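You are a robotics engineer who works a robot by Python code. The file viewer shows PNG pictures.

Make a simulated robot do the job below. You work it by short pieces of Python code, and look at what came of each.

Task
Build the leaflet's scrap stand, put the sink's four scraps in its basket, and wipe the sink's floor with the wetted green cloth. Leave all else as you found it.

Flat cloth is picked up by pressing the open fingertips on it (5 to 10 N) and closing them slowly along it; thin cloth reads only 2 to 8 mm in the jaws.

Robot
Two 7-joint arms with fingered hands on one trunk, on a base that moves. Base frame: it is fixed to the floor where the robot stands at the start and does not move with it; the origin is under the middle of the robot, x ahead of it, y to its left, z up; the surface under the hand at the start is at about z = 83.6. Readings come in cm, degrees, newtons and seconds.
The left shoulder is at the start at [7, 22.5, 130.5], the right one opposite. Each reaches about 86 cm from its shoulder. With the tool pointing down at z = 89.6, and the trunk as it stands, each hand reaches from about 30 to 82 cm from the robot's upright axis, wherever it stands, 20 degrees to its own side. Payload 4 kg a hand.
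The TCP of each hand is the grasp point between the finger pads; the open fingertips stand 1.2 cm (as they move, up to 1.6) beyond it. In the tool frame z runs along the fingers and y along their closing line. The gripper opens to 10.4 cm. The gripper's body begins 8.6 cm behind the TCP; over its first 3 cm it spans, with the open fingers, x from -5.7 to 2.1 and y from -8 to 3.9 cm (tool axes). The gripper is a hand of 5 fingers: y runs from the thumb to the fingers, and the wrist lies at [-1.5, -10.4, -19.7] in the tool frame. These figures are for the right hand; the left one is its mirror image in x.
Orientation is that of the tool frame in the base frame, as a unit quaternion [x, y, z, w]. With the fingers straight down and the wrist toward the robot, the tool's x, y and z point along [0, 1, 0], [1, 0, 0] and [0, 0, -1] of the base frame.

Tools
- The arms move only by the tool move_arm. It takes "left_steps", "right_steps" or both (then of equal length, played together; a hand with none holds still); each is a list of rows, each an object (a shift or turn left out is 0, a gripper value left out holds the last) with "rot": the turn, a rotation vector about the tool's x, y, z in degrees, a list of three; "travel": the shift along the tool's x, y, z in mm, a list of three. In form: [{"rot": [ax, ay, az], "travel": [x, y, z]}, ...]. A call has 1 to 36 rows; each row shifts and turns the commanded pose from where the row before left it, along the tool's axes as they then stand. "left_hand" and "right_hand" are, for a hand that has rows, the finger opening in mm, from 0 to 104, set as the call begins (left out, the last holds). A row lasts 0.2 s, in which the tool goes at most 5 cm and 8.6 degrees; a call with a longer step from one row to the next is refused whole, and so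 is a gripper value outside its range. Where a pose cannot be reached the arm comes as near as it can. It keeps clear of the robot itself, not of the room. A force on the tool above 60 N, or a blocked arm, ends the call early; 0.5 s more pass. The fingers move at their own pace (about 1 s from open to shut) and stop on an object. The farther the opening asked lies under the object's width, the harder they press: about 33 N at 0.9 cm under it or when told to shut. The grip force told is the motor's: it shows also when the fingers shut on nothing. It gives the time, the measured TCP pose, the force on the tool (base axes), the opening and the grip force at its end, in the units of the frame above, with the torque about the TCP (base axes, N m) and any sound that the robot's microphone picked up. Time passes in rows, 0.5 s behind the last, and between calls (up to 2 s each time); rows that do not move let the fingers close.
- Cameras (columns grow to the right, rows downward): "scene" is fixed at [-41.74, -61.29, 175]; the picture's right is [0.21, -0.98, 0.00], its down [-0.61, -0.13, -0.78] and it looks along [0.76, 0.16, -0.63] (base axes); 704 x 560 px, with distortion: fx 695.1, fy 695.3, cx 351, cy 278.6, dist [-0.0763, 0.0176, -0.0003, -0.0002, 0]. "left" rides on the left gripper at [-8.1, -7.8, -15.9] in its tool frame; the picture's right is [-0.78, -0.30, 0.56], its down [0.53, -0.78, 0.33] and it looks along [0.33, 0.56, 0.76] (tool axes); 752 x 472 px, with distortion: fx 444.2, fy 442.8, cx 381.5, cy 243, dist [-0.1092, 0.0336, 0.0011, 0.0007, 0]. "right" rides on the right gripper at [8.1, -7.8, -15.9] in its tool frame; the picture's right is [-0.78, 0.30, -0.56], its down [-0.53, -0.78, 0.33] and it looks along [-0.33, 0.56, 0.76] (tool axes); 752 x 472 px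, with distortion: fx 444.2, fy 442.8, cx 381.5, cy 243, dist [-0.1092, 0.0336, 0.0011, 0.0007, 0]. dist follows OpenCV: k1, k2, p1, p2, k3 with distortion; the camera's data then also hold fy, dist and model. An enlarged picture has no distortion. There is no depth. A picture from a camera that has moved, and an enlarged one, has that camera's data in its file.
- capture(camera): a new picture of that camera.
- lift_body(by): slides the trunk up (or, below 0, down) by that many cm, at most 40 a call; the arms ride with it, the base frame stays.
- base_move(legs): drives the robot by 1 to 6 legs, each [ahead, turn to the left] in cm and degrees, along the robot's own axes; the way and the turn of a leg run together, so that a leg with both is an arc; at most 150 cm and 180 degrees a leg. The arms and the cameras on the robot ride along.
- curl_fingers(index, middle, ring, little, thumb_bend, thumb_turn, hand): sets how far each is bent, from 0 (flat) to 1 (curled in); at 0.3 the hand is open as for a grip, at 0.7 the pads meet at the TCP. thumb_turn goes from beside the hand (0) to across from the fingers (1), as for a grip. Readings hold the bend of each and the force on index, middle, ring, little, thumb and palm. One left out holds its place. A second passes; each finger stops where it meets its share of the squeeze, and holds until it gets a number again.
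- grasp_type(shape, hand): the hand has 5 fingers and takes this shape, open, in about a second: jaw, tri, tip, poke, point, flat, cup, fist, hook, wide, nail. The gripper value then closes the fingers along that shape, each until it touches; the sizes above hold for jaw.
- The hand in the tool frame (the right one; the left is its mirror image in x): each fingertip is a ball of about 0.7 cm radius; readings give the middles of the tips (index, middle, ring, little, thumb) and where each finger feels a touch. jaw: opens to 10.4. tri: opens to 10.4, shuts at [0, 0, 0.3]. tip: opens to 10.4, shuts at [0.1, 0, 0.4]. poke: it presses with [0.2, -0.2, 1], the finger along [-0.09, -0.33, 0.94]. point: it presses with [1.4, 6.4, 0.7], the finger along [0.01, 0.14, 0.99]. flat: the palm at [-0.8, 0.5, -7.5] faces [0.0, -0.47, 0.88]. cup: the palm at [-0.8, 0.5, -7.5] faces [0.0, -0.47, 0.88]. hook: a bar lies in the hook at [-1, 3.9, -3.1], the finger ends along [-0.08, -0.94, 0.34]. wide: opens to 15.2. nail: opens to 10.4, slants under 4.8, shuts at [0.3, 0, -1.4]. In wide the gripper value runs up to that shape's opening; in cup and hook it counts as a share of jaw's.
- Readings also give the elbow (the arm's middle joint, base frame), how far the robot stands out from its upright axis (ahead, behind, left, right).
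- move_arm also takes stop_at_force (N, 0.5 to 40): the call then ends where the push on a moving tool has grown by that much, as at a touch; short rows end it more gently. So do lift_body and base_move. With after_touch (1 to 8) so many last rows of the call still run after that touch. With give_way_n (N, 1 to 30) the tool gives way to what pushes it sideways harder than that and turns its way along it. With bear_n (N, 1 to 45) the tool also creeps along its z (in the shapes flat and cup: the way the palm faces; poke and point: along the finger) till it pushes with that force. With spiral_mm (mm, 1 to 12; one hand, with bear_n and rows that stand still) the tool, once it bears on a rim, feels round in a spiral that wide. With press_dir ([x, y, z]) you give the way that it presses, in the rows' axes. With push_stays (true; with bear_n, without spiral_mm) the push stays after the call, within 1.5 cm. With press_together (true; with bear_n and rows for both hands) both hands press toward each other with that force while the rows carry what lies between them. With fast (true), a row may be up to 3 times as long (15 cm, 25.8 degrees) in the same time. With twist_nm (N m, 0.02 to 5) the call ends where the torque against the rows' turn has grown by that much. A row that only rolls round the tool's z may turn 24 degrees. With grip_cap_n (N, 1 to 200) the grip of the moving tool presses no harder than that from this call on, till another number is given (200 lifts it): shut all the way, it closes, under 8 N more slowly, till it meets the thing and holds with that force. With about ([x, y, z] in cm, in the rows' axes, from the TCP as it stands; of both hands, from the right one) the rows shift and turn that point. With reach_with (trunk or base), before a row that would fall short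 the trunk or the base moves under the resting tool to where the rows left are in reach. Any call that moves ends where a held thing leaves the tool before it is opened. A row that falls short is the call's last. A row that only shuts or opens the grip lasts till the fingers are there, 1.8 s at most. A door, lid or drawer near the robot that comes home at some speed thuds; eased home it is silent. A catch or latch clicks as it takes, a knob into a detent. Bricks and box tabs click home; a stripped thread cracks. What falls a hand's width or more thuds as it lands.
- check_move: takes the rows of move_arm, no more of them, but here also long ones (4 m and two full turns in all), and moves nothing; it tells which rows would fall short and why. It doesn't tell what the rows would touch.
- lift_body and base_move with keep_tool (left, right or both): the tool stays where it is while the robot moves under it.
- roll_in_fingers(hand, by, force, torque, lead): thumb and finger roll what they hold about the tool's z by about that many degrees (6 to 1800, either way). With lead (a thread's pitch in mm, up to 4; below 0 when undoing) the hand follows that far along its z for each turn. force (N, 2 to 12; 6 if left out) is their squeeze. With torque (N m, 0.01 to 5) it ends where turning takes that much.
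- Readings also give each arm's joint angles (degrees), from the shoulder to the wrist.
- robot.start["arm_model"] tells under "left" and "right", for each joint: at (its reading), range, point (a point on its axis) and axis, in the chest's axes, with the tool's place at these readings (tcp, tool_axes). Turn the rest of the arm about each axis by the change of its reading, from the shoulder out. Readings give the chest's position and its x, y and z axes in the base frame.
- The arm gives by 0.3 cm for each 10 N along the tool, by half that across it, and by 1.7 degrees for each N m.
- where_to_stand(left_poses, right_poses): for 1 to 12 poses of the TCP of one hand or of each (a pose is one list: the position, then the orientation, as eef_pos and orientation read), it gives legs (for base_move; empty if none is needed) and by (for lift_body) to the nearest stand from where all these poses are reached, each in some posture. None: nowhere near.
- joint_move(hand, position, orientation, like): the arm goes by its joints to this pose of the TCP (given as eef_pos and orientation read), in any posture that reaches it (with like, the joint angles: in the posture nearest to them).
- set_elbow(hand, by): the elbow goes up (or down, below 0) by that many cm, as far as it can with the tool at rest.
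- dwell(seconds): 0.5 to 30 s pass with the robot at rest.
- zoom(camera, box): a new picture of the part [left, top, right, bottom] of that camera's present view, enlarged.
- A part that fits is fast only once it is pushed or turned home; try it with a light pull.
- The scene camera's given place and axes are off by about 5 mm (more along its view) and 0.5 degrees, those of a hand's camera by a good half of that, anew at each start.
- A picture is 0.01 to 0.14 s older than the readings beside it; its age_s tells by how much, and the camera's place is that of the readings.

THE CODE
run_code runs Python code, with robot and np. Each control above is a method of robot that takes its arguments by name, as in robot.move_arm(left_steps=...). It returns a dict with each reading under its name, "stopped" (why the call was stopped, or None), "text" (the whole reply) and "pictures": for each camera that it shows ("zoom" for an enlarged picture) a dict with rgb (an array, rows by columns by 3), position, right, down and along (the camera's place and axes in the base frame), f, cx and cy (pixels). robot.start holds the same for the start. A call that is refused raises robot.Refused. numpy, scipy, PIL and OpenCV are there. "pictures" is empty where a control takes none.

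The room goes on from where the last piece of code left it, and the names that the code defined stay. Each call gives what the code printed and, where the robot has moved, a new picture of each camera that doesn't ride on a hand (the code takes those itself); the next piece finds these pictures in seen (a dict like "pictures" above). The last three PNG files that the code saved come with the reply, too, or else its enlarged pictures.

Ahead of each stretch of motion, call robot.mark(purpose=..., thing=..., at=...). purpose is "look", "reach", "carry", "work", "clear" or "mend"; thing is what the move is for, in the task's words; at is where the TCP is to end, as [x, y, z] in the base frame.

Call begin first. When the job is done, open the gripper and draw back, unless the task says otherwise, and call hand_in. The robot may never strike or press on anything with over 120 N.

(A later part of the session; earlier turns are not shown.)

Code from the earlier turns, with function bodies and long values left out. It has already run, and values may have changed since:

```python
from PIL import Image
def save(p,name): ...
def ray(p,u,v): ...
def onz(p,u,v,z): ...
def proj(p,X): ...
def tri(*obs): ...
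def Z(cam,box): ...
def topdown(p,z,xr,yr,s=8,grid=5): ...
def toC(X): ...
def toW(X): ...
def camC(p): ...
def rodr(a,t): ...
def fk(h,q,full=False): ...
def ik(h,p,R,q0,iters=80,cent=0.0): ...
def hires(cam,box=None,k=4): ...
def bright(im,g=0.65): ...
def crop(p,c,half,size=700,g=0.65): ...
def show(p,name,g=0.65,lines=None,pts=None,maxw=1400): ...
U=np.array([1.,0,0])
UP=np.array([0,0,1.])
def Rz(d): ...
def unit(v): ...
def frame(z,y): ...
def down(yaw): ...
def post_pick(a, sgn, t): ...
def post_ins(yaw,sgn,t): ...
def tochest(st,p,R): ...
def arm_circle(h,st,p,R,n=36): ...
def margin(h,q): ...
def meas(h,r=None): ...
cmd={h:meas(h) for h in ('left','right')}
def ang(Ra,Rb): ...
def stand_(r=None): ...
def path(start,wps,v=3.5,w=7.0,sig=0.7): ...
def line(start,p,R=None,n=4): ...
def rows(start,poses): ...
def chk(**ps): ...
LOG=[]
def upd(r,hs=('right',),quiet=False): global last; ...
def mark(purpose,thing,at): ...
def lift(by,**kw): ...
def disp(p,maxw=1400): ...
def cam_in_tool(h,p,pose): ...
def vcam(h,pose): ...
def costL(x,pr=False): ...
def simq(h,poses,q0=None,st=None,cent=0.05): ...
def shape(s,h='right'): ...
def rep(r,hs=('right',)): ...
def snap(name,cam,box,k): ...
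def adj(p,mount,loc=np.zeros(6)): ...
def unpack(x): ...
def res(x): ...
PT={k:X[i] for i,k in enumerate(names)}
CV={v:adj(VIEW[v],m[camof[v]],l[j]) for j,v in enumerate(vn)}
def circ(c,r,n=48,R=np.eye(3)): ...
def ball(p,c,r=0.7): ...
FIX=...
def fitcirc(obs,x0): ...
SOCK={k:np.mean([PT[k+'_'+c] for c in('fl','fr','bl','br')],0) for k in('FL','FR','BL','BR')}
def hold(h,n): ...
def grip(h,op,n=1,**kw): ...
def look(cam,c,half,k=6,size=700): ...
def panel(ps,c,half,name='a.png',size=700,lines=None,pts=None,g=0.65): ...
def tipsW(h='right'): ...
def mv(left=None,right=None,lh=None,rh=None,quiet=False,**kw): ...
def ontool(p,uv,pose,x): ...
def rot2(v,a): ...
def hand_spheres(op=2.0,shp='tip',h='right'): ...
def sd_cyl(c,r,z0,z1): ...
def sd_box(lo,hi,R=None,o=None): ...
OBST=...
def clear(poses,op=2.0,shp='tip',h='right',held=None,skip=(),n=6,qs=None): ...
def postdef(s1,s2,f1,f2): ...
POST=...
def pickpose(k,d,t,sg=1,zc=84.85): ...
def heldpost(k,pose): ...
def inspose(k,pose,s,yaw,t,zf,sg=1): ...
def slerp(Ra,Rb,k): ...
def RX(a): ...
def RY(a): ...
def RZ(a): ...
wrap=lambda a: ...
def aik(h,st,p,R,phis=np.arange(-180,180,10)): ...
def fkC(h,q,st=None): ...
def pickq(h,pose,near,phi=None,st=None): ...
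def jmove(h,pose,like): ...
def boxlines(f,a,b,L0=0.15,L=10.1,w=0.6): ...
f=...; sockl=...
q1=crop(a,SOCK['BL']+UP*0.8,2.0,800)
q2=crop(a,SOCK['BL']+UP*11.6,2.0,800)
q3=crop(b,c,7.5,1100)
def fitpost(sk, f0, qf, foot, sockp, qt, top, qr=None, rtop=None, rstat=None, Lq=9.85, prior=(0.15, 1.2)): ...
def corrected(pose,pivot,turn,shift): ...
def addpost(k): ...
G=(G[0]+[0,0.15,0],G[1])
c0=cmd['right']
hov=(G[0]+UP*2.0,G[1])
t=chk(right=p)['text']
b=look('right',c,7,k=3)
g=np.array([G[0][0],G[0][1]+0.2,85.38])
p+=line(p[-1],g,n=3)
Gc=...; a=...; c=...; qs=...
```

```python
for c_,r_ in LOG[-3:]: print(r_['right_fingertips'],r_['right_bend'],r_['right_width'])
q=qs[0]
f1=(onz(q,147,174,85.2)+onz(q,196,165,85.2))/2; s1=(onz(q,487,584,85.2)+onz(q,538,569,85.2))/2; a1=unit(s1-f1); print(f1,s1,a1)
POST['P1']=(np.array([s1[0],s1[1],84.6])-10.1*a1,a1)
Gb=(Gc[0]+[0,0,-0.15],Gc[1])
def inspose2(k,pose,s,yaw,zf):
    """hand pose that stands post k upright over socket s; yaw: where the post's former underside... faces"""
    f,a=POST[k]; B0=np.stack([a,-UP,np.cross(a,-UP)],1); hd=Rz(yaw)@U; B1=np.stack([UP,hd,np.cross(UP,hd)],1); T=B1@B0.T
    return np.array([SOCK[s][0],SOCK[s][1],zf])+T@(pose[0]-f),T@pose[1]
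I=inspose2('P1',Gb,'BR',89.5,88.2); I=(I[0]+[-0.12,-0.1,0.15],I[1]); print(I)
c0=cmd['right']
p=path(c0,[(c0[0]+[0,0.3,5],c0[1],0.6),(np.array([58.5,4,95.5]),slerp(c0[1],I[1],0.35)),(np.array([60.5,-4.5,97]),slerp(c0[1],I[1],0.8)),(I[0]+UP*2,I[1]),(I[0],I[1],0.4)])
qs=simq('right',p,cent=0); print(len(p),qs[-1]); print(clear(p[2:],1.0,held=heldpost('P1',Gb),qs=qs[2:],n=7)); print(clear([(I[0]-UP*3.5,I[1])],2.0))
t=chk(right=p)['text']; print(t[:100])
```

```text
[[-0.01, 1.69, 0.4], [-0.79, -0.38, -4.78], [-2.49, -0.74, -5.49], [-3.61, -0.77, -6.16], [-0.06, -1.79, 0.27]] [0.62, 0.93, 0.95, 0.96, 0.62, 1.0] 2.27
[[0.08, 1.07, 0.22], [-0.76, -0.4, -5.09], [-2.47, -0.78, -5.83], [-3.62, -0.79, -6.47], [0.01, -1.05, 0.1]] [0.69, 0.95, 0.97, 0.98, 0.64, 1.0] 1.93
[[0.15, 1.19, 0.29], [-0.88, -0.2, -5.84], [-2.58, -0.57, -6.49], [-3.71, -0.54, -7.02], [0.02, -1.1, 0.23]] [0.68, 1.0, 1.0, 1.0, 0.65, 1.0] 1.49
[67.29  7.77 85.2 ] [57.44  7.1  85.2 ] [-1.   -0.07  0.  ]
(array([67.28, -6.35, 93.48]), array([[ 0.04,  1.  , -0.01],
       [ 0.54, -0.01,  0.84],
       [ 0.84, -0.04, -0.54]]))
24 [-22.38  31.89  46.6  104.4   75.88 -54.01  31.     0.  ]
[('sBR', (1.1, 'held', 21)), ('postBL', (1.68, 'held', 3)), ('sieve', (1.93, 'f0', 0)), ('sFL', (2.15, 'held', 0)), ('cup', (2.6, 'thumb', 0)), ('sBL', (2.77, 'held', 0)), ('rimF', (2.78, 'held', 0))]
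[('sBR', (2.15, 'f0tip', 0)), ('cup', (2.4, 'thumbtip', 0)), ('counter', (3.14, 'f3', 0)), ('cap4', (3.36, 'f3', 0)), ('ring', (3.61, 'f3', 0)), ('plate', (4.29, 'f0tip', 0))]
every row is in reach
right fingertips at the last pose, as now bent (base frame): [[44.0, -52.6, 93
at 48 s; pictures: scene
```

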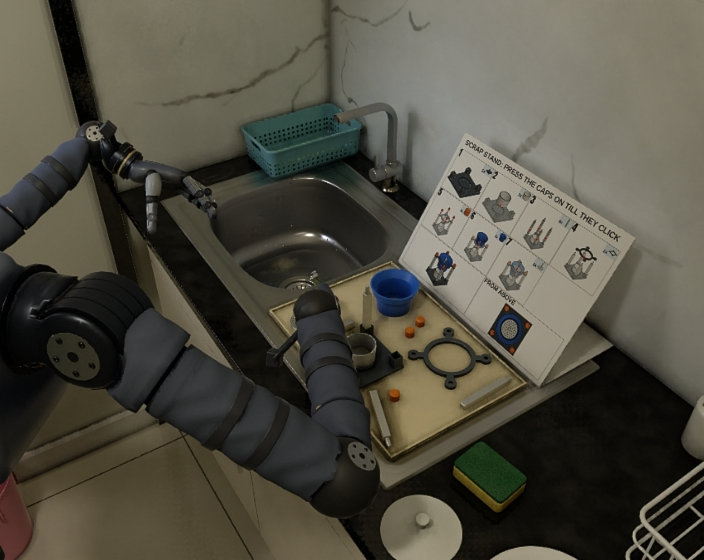

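```python
def lookpost(sk,zf=88.2):
    global a,b,q1,q2,q3,f
    c=SOCK[sk]+UP*5.5; a=look('left',c,8); b=look('right',c,8,k=3); f=np.array([*SOCK[sk][:2],zf])
    q1=crop(a,SOCK[sk]+UP*0.8,2.0,800); q2=crop(a,SOCK[sk]+UP*11.6,2.0,800)
    Image.fromarray(np.hstack([show(q1,None,g=0.5),show(q2,None,g=0.5)])).save('a.png')
    q3=crop(b,c,8,1100); show(q3,'c.png',pts=[PT[k] for k in PT if not k.startswith(('P1','P2'))])
mark('carry','scrap stand: post 2',I[0]-UP*3.4)
r=mv(right=p); lookpost('BR')
```

```text
t=53.5  chest z 121.7
  > right_touch: [[0.14, 0.62, 0.34], -, -, -, [0.0, -0.59, 0.18]]
  > right joints allow a turn about the tool's z of: [160.0, -170.0]
  right p [67.34 -6.53 93.37] d_cmd [ 0.06 -0.18 -0.11] rot [ 0.12  0.37 -0.08] F [ 0.28 -0.85 -0.1 ] T [-0.03 -0.03  0.04] w 1.48 g 11.1
    ff [7.9, 0.0, 0.0, 0.1, 7.9, 0.1] q [-22.4, 32.0, 46.7, 104.0, 76.1, -54.1, 30.9] elb [ 27.77 -30.61  95.95]
at 53 s; pictures: scene, a.png, c.png
```

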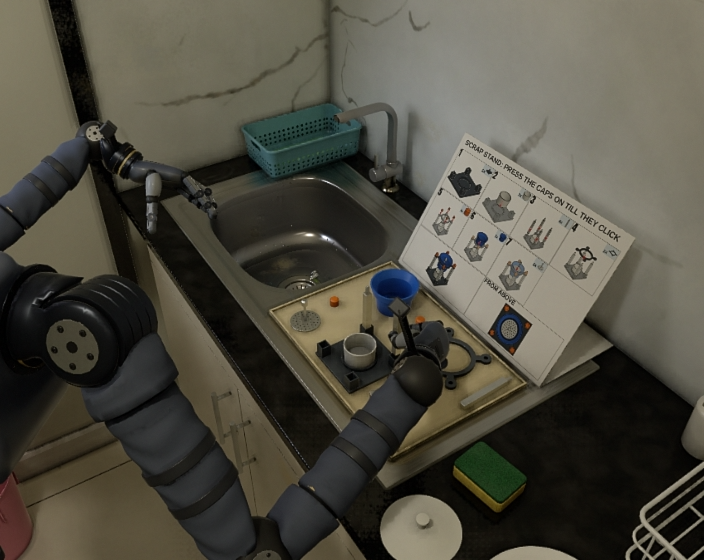

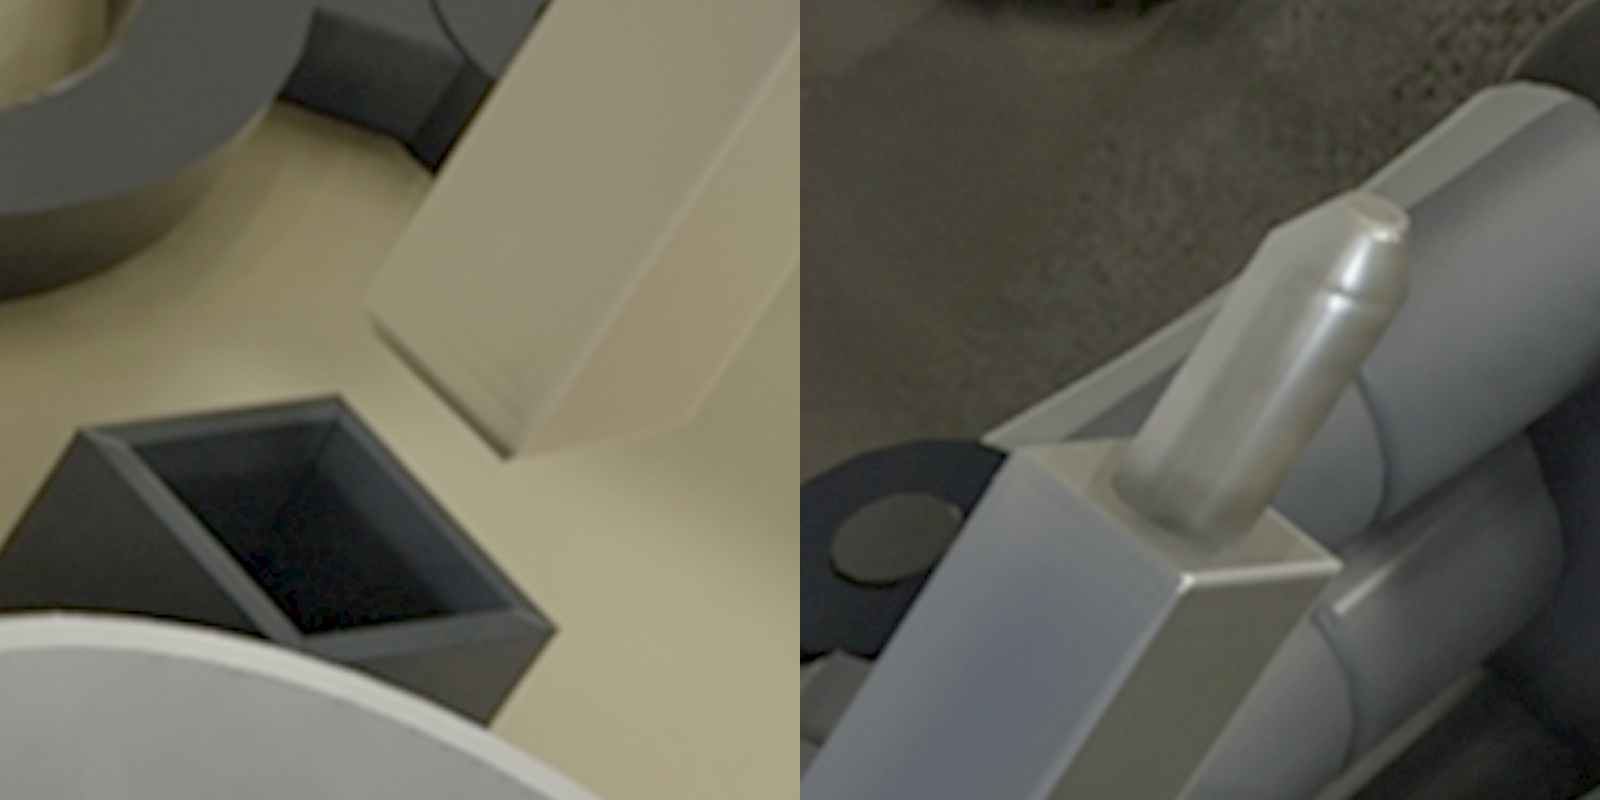

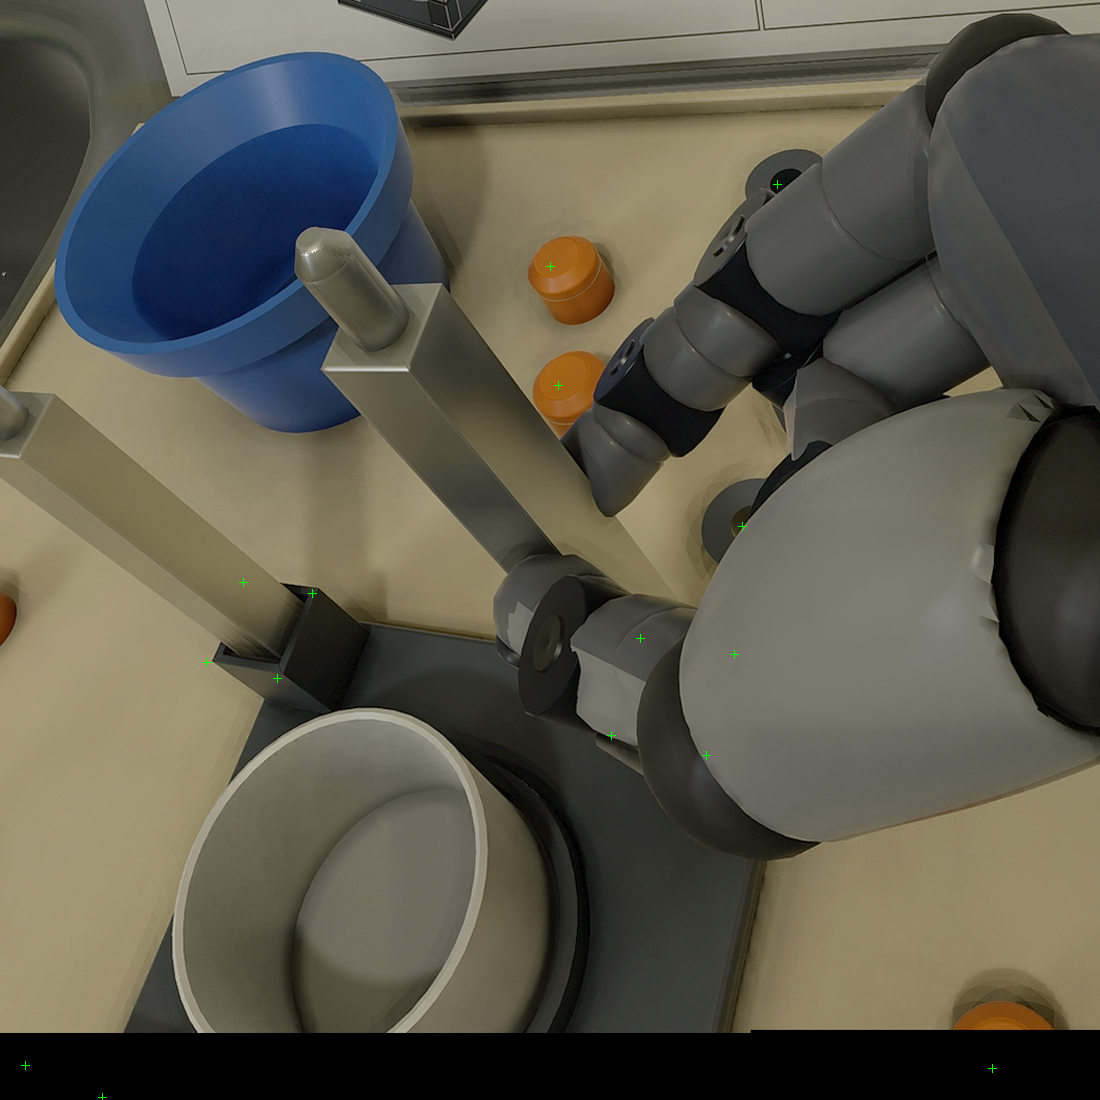

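```python
fe,tn=fitpost('BR',f,q1,dict(bl=(366,304),fl=(517,452),fr=(690,420)),dict(bl=(79,429),br=(339,393),fr=(558,630)),q2,dict(bl=(212,449),fl=(386,581),fr=(542,567)),
  q3,dict(fl=(323,368),fr=(408,372),br=(441,284)),[(PT['cap2'],(558,260)),(PT['cap3'],(567,378)),(PT['BL_br'],(319,588)),(PT['BL_fr'],(283,673)),(PT['BL_fl'],(213,658)),(PT['hole2'],(787,181))],Lq=9.88,prior=(0.15,2))
print(I[1].T@UP)
```

```text
foot - socket [-0.24 -0.33  1.04] +- [0.06 0.09 0.06] turn [-1.03  0.69  1.58] +- [0.5  0.31 0.7 ] len 9.872160357206715 rms 0.59 cam [-0.01 -0.03 -0.13  0.15  0.13  0.05 -0.09 -0.07]
[ 0.84 -0.04 -0.54]
at 53 s; pictures: none, as the robot has not moved
```

```python
def insert(sk,fe,tn,k=0.85):
    tgt=np.array([*SOCK[sk][:2],87.4])
    c1=corrected(cmd['right'],fe,tn*k,tgt-fe)
    p=line(cmd['right'],*c1,n=3); p+=line(p[-1],c1[0]-UP*3.0,n=11)
    r=mv(right=p,stop_at_force=5); zf=87.4+cmd['right'][0][2]-c1[0][2]; print('foot z',zf)
    c=SOCK[sk]+UP*3.5; a=look('left',c,8); panel([a],c,7.5,size=900,lines=lambda q:[(sockl(sk),(0,255,0))]); return zf
zf=insert('BR',fe,tn)
```

```text
t=56.8  chest z 121.6
  > right_touch: [[0.1, 0.6, 0.3], -, -, -, [0.09, -0.61, 0.19]]
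  > right joints allow a turn about the tool's z of: [170.0, -160.0]
  right p [67.47 -6.24 89.91] d_cmd [ 0.01 -0.14  0.07] rot [ 0.36  0.01 -0.  ] F [ 0.14 -0.71  4.3 ] T [-0.01 -0.05  0.05] w 1.42 g 18.9
    ff [10.2, 0.0, 0.0, 0.0, 10.0, 0.0] q [-21.1, 28.6, 44.4, 100.3, 76.8, -50.1, 25.1] elb [ 26.67 -29.42  94.66]
foot z 84.4
at 57 s; pictures: scene, a.png
```

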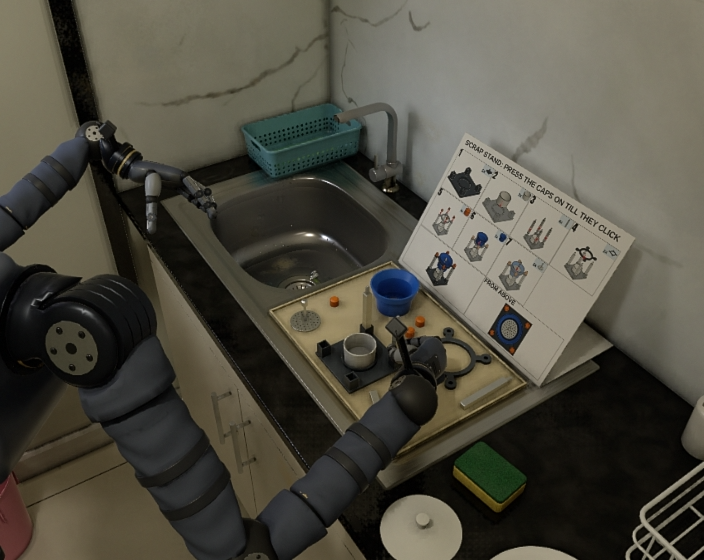

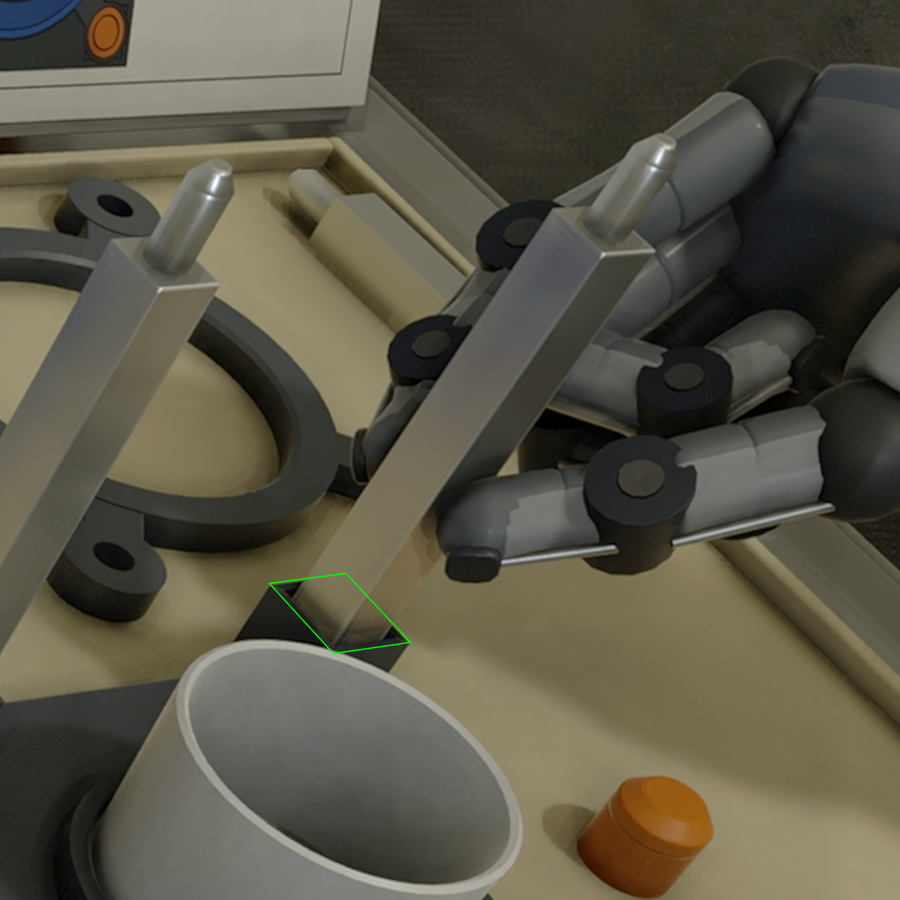

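```python
addpost('BR')
q=crop(a,SOCK['BR']+UP*3.5,7.5,900)
def onvert(p,uv,xy):
    o,d=ray(p,*uv); t=((np.array(xy)-o[:2])@d[:2])/(d[:2]@d[:2]); X=o+d*t; return X,np.linalg.norm(X[:2]-xy)
print(onvert(q,(161,288),SOCK['BL'][:2]+[-.59,.59]),onvert(q,(603,254),SOCK['BR'][:2]+[-.59,.59]))
st=stand_()
def fam(nm,ps,phis=(0,30,60,90,120)):
    o=aik('right',st,*ps,phis=phis); print(nm); print(np.round(o).astype(int)[np.argsort(o[:,6]>0,kind='stable')] if len(o) else None)
GA=pickpose('P4',7,8,zc=85.05); GB=pickpose('P4',6.5,0,sg=-1,zc=85.05); G3=pickpose('P3',6.3,30,zc=85.05); G3b=pickpose('P3',6,8,sg=-1,zc=85.05)
for nm,k,Gx in (('P4 up','P4',GA),('P4 down','P4',GB),('P3 up','P3',G3),('P3 down','P3',G3b)):
    fam(nm,Gx); print(clear([Gx],2.0,n=4))
    for sk,yaw in (('FL',-0.5),('FR',-0.5),('FR',89.5)):
        Ix=inspose2(k,Gx,sk,yaw,85); fam('   -> %s %g'%(sk,yaw),Ix,(30,70)); print('   ',clear([Ix],2.0,n=3))
print(onz(CV['AS'],1308,690,84.56),onz(CV['AS'],1296,689,84.56),onz(CV['AS'],1100,809,84.56),onz(CV['AS'],1106,818,84.56))
q=crop(FIX['AS'],[78,-20,84.6],5,900); show(q,'a.png',lines=boxlines(*POST['P4'],UP)+[(np.array([[70,v_,84.56],[84,v_-0.17,84.56]]),(0,255,0)) for v_ in (-21.0,-21.5)])
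```

```text
(array([66.9 ,  4.15, 94.82]), np.float64(0.07825528774105389)) (array([66.83, -5.05, 94.8 ]), np.float64(0.040115161914382726))
P4 up
[[   0   44   33   29   44  -38 -103   82   12]
 [  30   40   43    4   44   -7 -107   93    8]
 [  60   44   54  -27   44   24 -105  105   10]
 [  90   58   61  -68   44   53  -98  114   17]
 [ 120   81   61 -115   44   81  -88  118   27]
 [   0   44   33   29   44  142  103  -98   12]
 [  60   44   54  -27   44 -156  105  -75    8]
 [  90   58   61  -68   44 -127   98  -66   17]
 [ 120   81   61 -115   44  -99   88  -62   27]]
[('rimR', (-0.25, 'f0tip', 0)), ('counter', (0.35, 'f0tip', 0)), ('ring', (2.36, 'thumb', 0)), ('leaflet', (2.61, 'camera', 0))]
   -> FL -0.5
None
    [('rimF', (2.97, 'f3', 0)), ('counter', (3.12, 'f3', 0)), ('sFL', (3.34, 'f3', 0))]
   -> FR -0.5
[[  30  -13   24  -16  117  -67 -108  171    1]
 [  30  -13   24  -16  117  113  108   -9    7]]
    [('rimF', (3.01, 'f3', 0)), ('counter', (3.12, 'f3', 0)), ('sFR', (3.33, 'f3', 0))]
   -> FR 89.5
[[  30  -22    7   56  106   99  -59    8   30]
 [  70  -45   28   37  106  140  -30  -15   21]
 [  30  -22    7   56  106  -81   59 -172    0]
 [  70  -45   28   37  106  -40   30  165    7]]
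    [('lid', (1.24, 'wrist', 0)), ('cap4', (2.21, 'f3', 0)), ('counter', (3.12, 'f3', 0))]
P4 down
[[   0   47   55   38   18   35  -96 -108   16]
 [  30   43   59   11   18   65  -93 -105   16]
 [  60   44   63  -20   18   95  -88 -105   16]
 [  90   50   67  -55   18  124  -84 -106   16]
 [ 120   61   68  -95   18  154  -81 -110   10]
 [   0   47   55   38   18 -145   96   72   16]
 [  30   43   59   11   18 -115   93   75   16]
 [  60   44   63  -20   18  -85   88   75   16]
 [  90   50   67  -55   18  -56   84   74   16]
 [ 120   61   68  -95   18  -26   81   70   16]]
[('rimR', (-0.25, 'thumbtip', 0)), ('counter', (0.35, 'thumbtip', 0)), ('ring', (2.46, 'f0', 0)), ('leaflet', (4.14, 'f3', 0))]
   -> FL -0.5
[[  30  -33   11   11  124  -45   -6  -30   20]
 [  70  -33   45   -9  124  -74  -40   18   20]
 [  30  -33   11   11  124  135    6  150   20]
 [  70  -33   45   -9  124  106   40 -162   10]]
    [('counter', (0.52, 'camera', 0)), ('sFL', (3.57, 'f0', 0)), ('cup', (3.58, 'thumbtip', 0))]
   -> FR -0.5
[[  70  -50   24   18  124 -114  -14   55   16]
 [  30  -34   -6   37  124  -81   25    7   17]
 [  70  -50   24   18  124   66   14 -125   16]]
    [('counter', (0.59, 'camera', 0)), ('cup', (3.51, 'f0tip', 0)), ('sFR', (3.54, 'f0', 0))]
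   -> FR 89.5
[[  70   -8   54   12   59  141 -113  163    2]
 [  70   -8   54   12   59  -39  113  -17    2]]
    [('counter', (-3.6, 'camera', 0)), ('rimR', (-0.48, 'camera', 0)), ('sponge', (-0.07, 'camera', 0))]
P3 up
[[  60  -23   51   37   84   99 -105 -144   10]
 [  60  157  129 -143   84   99 -105 -144    4]
 [  90  -45   67   33   84  121  -85 -151   21]
 [ 120   80   99 -117   84  146  -70 -165    7]
 [  60  -23   51   37   84  -81  105   36   10]
 [  60  157  129 -143   84  -81  105   36    4]
 [  90  -45   67   33   84  -59   85   29   21]
 [ 120   80   99 -117   84  -34   70   15   30]]
[('rimF', (0.18, 'f0tip', 0)), ('counter', (0.35, 'f0tip', 0)), ('cap4', (3.33, 'thumbtip', 0)), ('rimR', (4.15, 'thumb', 0))]
   -> FL -0.5
None
    [('cup', (3.37, 'f0tip', 0)), ('sFL', (3.6, 'thumbtip', 0)), ('counter', (4.38, 'f3', 0))]
   -> FR -0.5
None
    [('cup', (3.34, 'thumbtip', 0)), ('sFR', (3.57, 'thumbtip', 0)), ('counter', (4.38, 'f3', 0))]
   -> FR 89.5
[[  30  -23   10   55  117   74  -63   20   27]
 [  70  -49   32   42  117   89  -28   27   17]
 [  30  -23   10   55  117 -106   63 -160   12]
 [  70  -49   32   42  117  -91   28 -153   17]]
    [('cap4', (3.28, 'f3', 0)), ('cup', (3.37, 'f0tip', 0)), ('sFR', (3.57, 'thumbtip', 0))]
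P3 down
[[   0   -2   -3   52  129   -2  -87   16   15]
 [  30  -21   16   40  129    8  -86   44   15]
 [  60  -38   37   33  129   16  -80   71   15]
 [  90  -60   59   34  129   21  -71   98    6]
 [  90  120  121 -146  129   21  -71   98    1]
 [ 120   62  104 -106  129   21  -61  126   15]
 [  60  -38   37   33  129 -164   80 -109    0]
 [  90  -60   59   34  129 -159   71  -82    5]
 [  90  120  121 -146  129 -159   71  -82    1]
 [ 120   62  104 -106  129 -159   61  -54    5]]
[('counter', (0.34, 'thumbtip', 0)), ('rimF', (0.34, 'thumbtip', 0)), ('cap4', (2.67, 'f0', 0)), ('rimR', (2.93, 'f3', 0))]
   -> FL -0.5
[[  30  -32   11   13  128   -5  -15  -64   16]
 [  70  -34   46   -6  128  -58  -38   10   16]
 [  70  -34   46   -6  128  122   38 -170    2]]
    [('counter', (1.65, 'camera', 0)), ('cup', (3.23, 'thumbtip', 0)), ('sFL', (3.27, 'f0tip', 0))]
   -> FR -0.5
[[  30  -34   -5   38  128   78  -28 -146   16]
 [  70  -51   25   21  128  -69   -9   17   15]
 [  30  -34   -5   38  128 -102   28   34   16]
 [  70  -51   25   21  128  111    9 -163    9]]
    [('counter', (1.72, 'camera', 0)), ('cup', (3.17, 'f0tip', 0)), ('sFR', (3.24, 'f0tip', 0))]
   -> FR 89.5
[[  70  -11   56   15   64  137 -110  168    4]
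 [  70  -11   56   15   64  -43  110  -12    5]]
    [('counter', (-1.6, 'camera', 0)), ('sponge', (-1.09, 'camera', 0)), ('rimR', (0.32, 'camera', 0))]
[ 84.14 -21.62  84.56] [ 83.81 -21.35  84.56] [ 74.14 -21.69  84.56] [ 74.04 -22.11  84.56]
at 57 s; pictures: a.png
```

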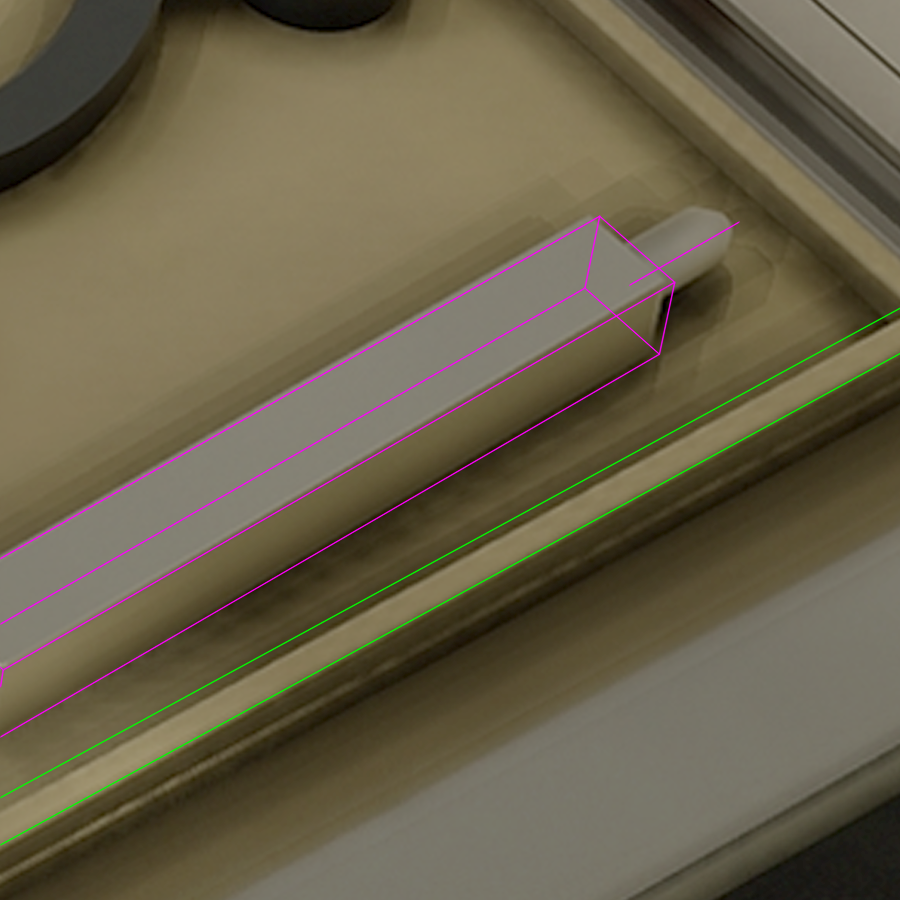

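```python
G=pickpose('P3',6.9,34,zc=85.05); print('pick',clear([G],1.9))
c0=cmd['right']; hov=(G[0]+UP*2.0,G[1])
Rm=slerp(c0[1],G[1],0.5); print(Rm, ang(c0[1],G[1]))
pa=path(c0,[(c0[0]+[0,-3,2.0],c0[1],0.6),(np.array([62,-14,94.]),Rm),(G[0]+[0,0,5],slerp(c0[1],G[1],0.97)),(hov[0],hov[1],0.5)],w=7.8)
I=inspose2('P3',(G[0]-UP*0.15,G[1]),'FL',89.5,88.2); print('ins',clear([(I[0]-UP*3.3,I[1])],2.0))
pb=path(G,[(G[0]+UP*5,G[1],0.7),(np.array([56,-10,98.]),slerp(G[1],I[1],0.6)),(I[0]+UP*2.5,I[1]),(I[0],I[1],0.4)],w=7.8)
qs=simq('right',pa+pb,cent=0.02); print(len(pa),len(pb)); print(qs[::4].round())
print(clear(pa[3:],2.6,qs=qs[3:len(pa)])); print(clear(pb[2:],1.0,held=heldpost('P3',G),qs=qs[len(pa)+2:]))
print(chk(right=pa+[G])['text'][:300]); print(chk(right=(pa+pb)[::2])['text'][:300])
```

```text
pick [('rimF', (0.07, 'f0tip', 0)), ('counter', (0.35, 'f0tip', 0)), ('rimR', (3.53, 'thumb', 0)), ('cap4', (3.92, 'thumbtip', 0)), ('sponge', (4.12, 'camera', 0)), ('lid', (4.75, 'camera', 0))]
[[-0.98  0.16 -0.09]
 [ 0.07  0.76  0.64]
 [ 0.17  0.63 -0.76]] 167.704505279328
ins [('cup', (0.78, 'f3', 0)), ('sFR', (3.12, 'f3', 0)), ('sFL', (4.1, 'thumbtip', 0)), ('postBR', (4.42, 'palm', 0)), ('plate', (4.48, 'f3', 0)), ('postBL', (5.21, 'f0', 0))]
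27 28
[[ -21.   28.   45.  100.   76.  -51.   25.    0.]
 [ -20.   28.   53.   96.   90.  -60.    1.    0.]
 [ -15.   31.   57.   86.  103.  -78.  -35.    0.]
 [ -13.   38.   57.   78.  110.  -95.  -64.    0.]
 [ -14.   44.   51.   75.  112. -106.  -92.    0.]
 [ -19.   49.   46.   79.  110. -110. -119.    0.]
 [ -26.   50.   44.   86.  104. -107. -142.    0.]
 [ -28.   51.   41.   85.  104. -104. -146.    0.]
 [ -27.   51.   47.   86.  113. -105. -124.    0.]
 [ -26.   44.   51.   88.  119.  -99.  -95.    0.]
 [ -26.   35.   57.   97.  117.  -88.  -64.    0.]
 [ -26.   26.   58.  110.  106.  -73.  -31.    0.]
 [ -25.   21.   49.  123.   79.  -58.   13.    0.]
 [ -20.   18.   39.  129.   52.  -60.   47.    0.]]
[('rimF', (1.78, 'f0tip', 23)), ('postBR', (2.2, 'f0tip', 0)), ('counter', (2.35, 'f0tip', 23)), ('cap4', (4.09, 'thumbtip', 23)), ('lid', (4.25, 'forearm', 5)), ('rimR', (4.71, 'thumb', 23))]
[('sFL', (0.97, 'held', 25)), ('cup', (2.35, 'held', 19)), ('sFR', (2.35, 'held', 0)), ('rimF', (2.99, 'held', 0)), ('cap4', (3.01, 'held', 0)), ('plate', (3.15, 'held', 25))]
every row is in reach
right fingertips at the last pose, as now bent (base frame): [[29.9, -50.8, 85.1], [27.9, -53.0, 90.7], [29.0, -52.9, 92.1], [29.7, -52.7, 93.3], [30.7, -52.8, 85.1]]
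every row is in reach
right fingertips at the last pose, as now bent (base frame): [[44.2, -39.7, 95.1], [39.4, -42.8, 97.8], [38.1, -43.6, 96.7], [37.2, -44.3, 96.1], [42.7, -38.2, 95.2]]
at 57 s; pictures: scene
```

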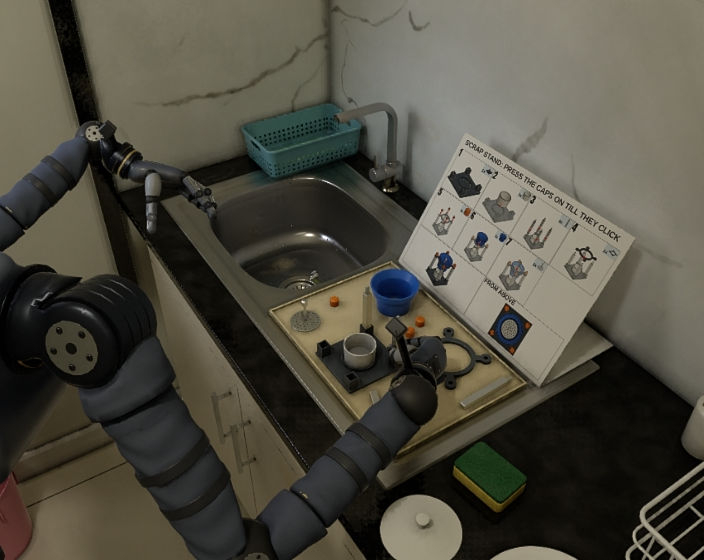

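```python
mark('clear','scrap stand: post 2',c0[0]+[0,-3,2])
mark('reach','scrap stand: post 3',G[0])
r=mv(right=hold('right',2)+pa,rh=28); print(tipsW()[[0,4]])
c=G[0]+UP*0.5
a=look('left',c,7); b=look('right',c,7,k=3)
qs=panel([a,b],c,6,lines=lambda q:boxlines(*POST['P3'],UP)+[(np.array([[55.7,-5,84.56],[55.65,-21,84.56]]),(0,255,255))]+[(ball(q,t),(0,255,0)) for t in tipsW()[[0,4]]])
```

```text
t=64.2  chest z 121.7
  > right joints allow a turn about the tool's z of: [140.0, -40.0]
  right p [ 58.04 -15.15  87.28] d_cmd [ 0.05  0.   -0.16] rot [ 0.14  0.05 -0.08] F [-0.35  0.35 -0.9 ] T [ 0.04  0.01 -0.03] w 2.68 g 0.0
    ff [0.1, 0.0, 0.0, 0.0, 0.0, 0.0] q [-34.8, 55.6, 40.4, 85.6, 110.2, -98.1, -148.0] elb [ 34.51 -37.24 106.3 ]
[[ 56.16 -14.16  86.94]
 [ 60.14 -15.79  87.07]]
at 64 s; pictures: scene, a.png
```

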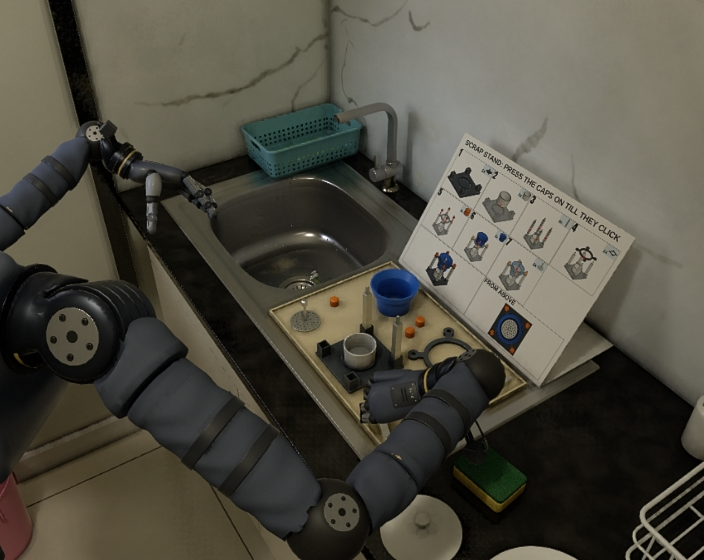

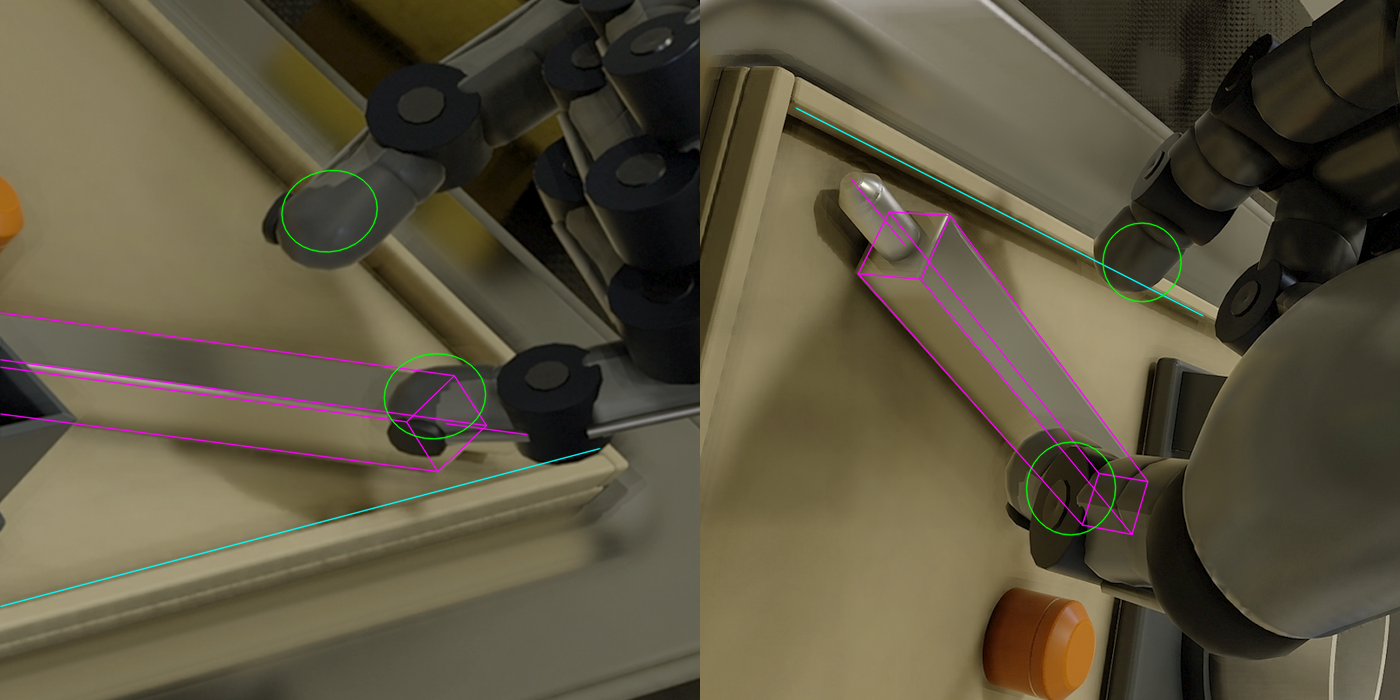

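```python
g=np.array([G[0][0]+0.03,G[0][1],85.45])
p=line(cmd['right'],g+UP*0.7,n=3); p+=line(p[-1],g,n=3)
r=mv(right=p,rh=20,stop_at_force=2.5)
if cmd['right'][0][2]<85.65:
    r=grip('right',0,n=3,grip_cap_n=25); print(r['right_fingertips'])
    Gc=cmd['right']
    c=G[0]+[1,2,0]; a=look('left',c,7); qs=panel([a],c,6,size=1000,lines=lambda q:boxlines(*POST['P3'],UP))
```

```text
t=66.3 STOPPED: stopped in row 6 (right hand): the force on the tool changed by as much as was asked; the commanded pose now lies on the row's line, as far along as the tool got chest z 121.7
  > right_touch: [-, -, -, -, [0.35, -2.12, 1.21]]
  > right joints allow a turn about the tool's z of: [140.0, -30.0]
  > stopped in row 6 (right hand): the force on the tool changed by as much as was asked; the commanded pose now lies on the row's line, as far along as the tool got
  right p [ 58.05 -15.29  85.35] d_cmd [ 0.03 -0.15 -0.1 ] rot [ 0.14  0.05 -0.08] F [-0.28 -0.85  1.3 ] T [ 0.02 -0.05 -0.01] w 1.93 g 0.0
    ff [0.0, 0.1, 0.0, 0.1, 0.5, 0.0] q [-33.0, 55.1, 37.2, 83.4, 109.0, -96.9, -150.2] elb [ 34.59 -36.33 105.85]
t=67.5  chest z 121.7
  > left_mean force: [-0.06, -0.15, -0.04]
  > right_mean force: [-0.19, 0.57, 1.98]
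  > right_touch: [[0.07, 0.56, 0.42], -, -, -, [-0.14, -0.55, 0.24]]
  > right joints allow a turn about the tool's z of: [140.0, -30.0]
  right p [ 58.03 -15.31  85.39] d_cmd [ 0.01 -0.16 -0.06] rot [ 0.22  0.17 -0.16] F [-0.71  1.13  2.6 ] T [ 0.04  0.01 -0.02] w 0.72 g 20.1
    ff [25.5, 0.0, 0.0, 0.1, 22.8, 0.1] q [-33.0, 55.1, 37.2, 83.3, 109.1, -97.0, -150.2] elb [ 34.37 -36.39 105.75]
[[0.07, 0.93, 0.37], [-0.9, -0.34, -5.12], [-2.58, -0.74, -6.0], [-3.59, -0.83, -6.5], [-0.37, -1.06, 0.14]]
at 68 s; pictures: scene, a.png
```

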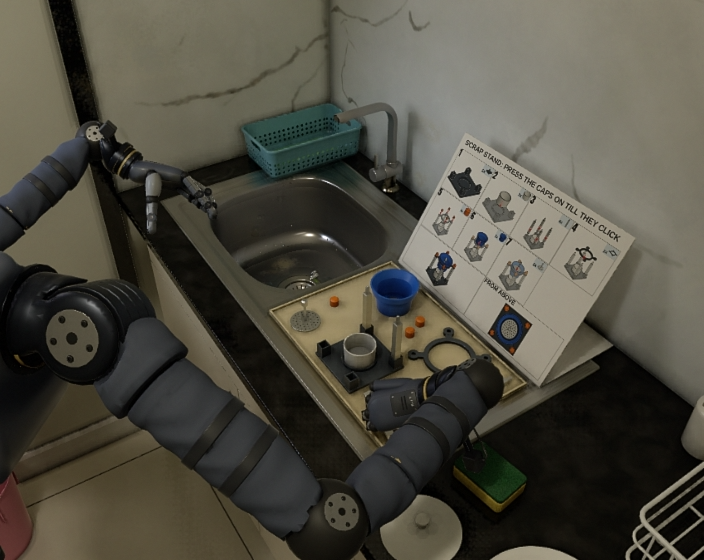

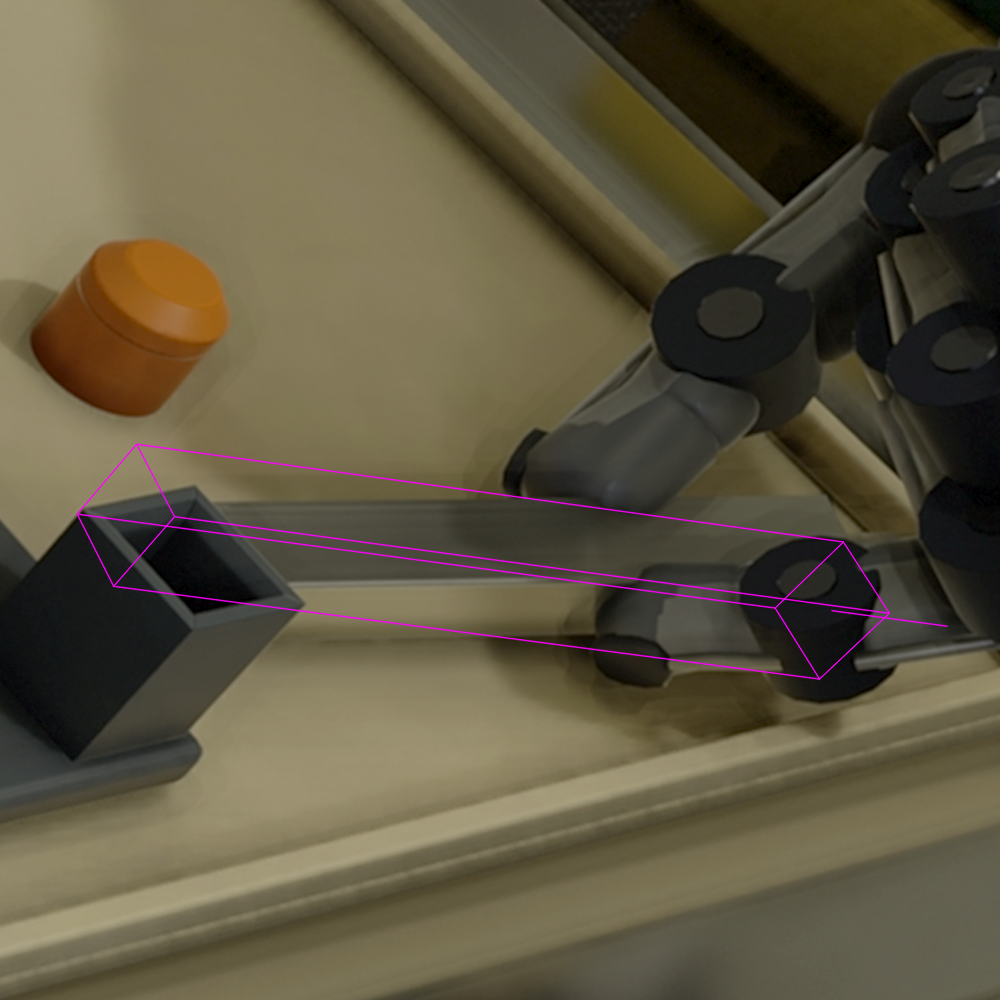

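```python
mark('carry','scrap stand: post 3',I[0]-UP*3.4)
r=mv(right=path(cmd['right'],[(Gc[0]+[0,0,4],None)],v=1.4),grip_cap_n=12); print(r['right_fingertips'])
c=G[0]+[0.5,1.5,4]; a=look('left',c,8); b=look('right',c,8,k=3); f3,a3=POST['P3']
qs=panel([a,b],c,7,size=900,lines=lambda q:boxlines(f3+UP*4,a3,UP))
```

```text
t=69.2  chest z 121.7
  > right_touch: [[0.09, 0.42, 0.43], -, -, -, [0.09, -0.73, 0.23]]
  > right joints allow a turn about the tool's z of: [130.0, -40.0]
  right p [ 58.   -15.16  89.55] d_cmd [-0.02 -0.01  0.1 ] rot [ 0.1  -0.01 -0.22] F [-0.49  0.78 -0.2 ] T [-0.01  0.01 -0.01] w 0.81 g 5.4
    ff [4.7, 0.0, 0.0, 0.1, 4.8, 0.1] q [-35.2, 55.9, 43.8, 87.5, 110.9, -100.4, -144.9] elb [ 34.49 -37.04 107.05]
[[0.17, 0.96, 0.44], [-0.84, -0.22, -5.95], [-2.49, -0.44, -6.53], [-3.73, -0.49, -7.04], [0.15, -1.18, 0.34]]
at 69 s; pictures: scene, a.png
```

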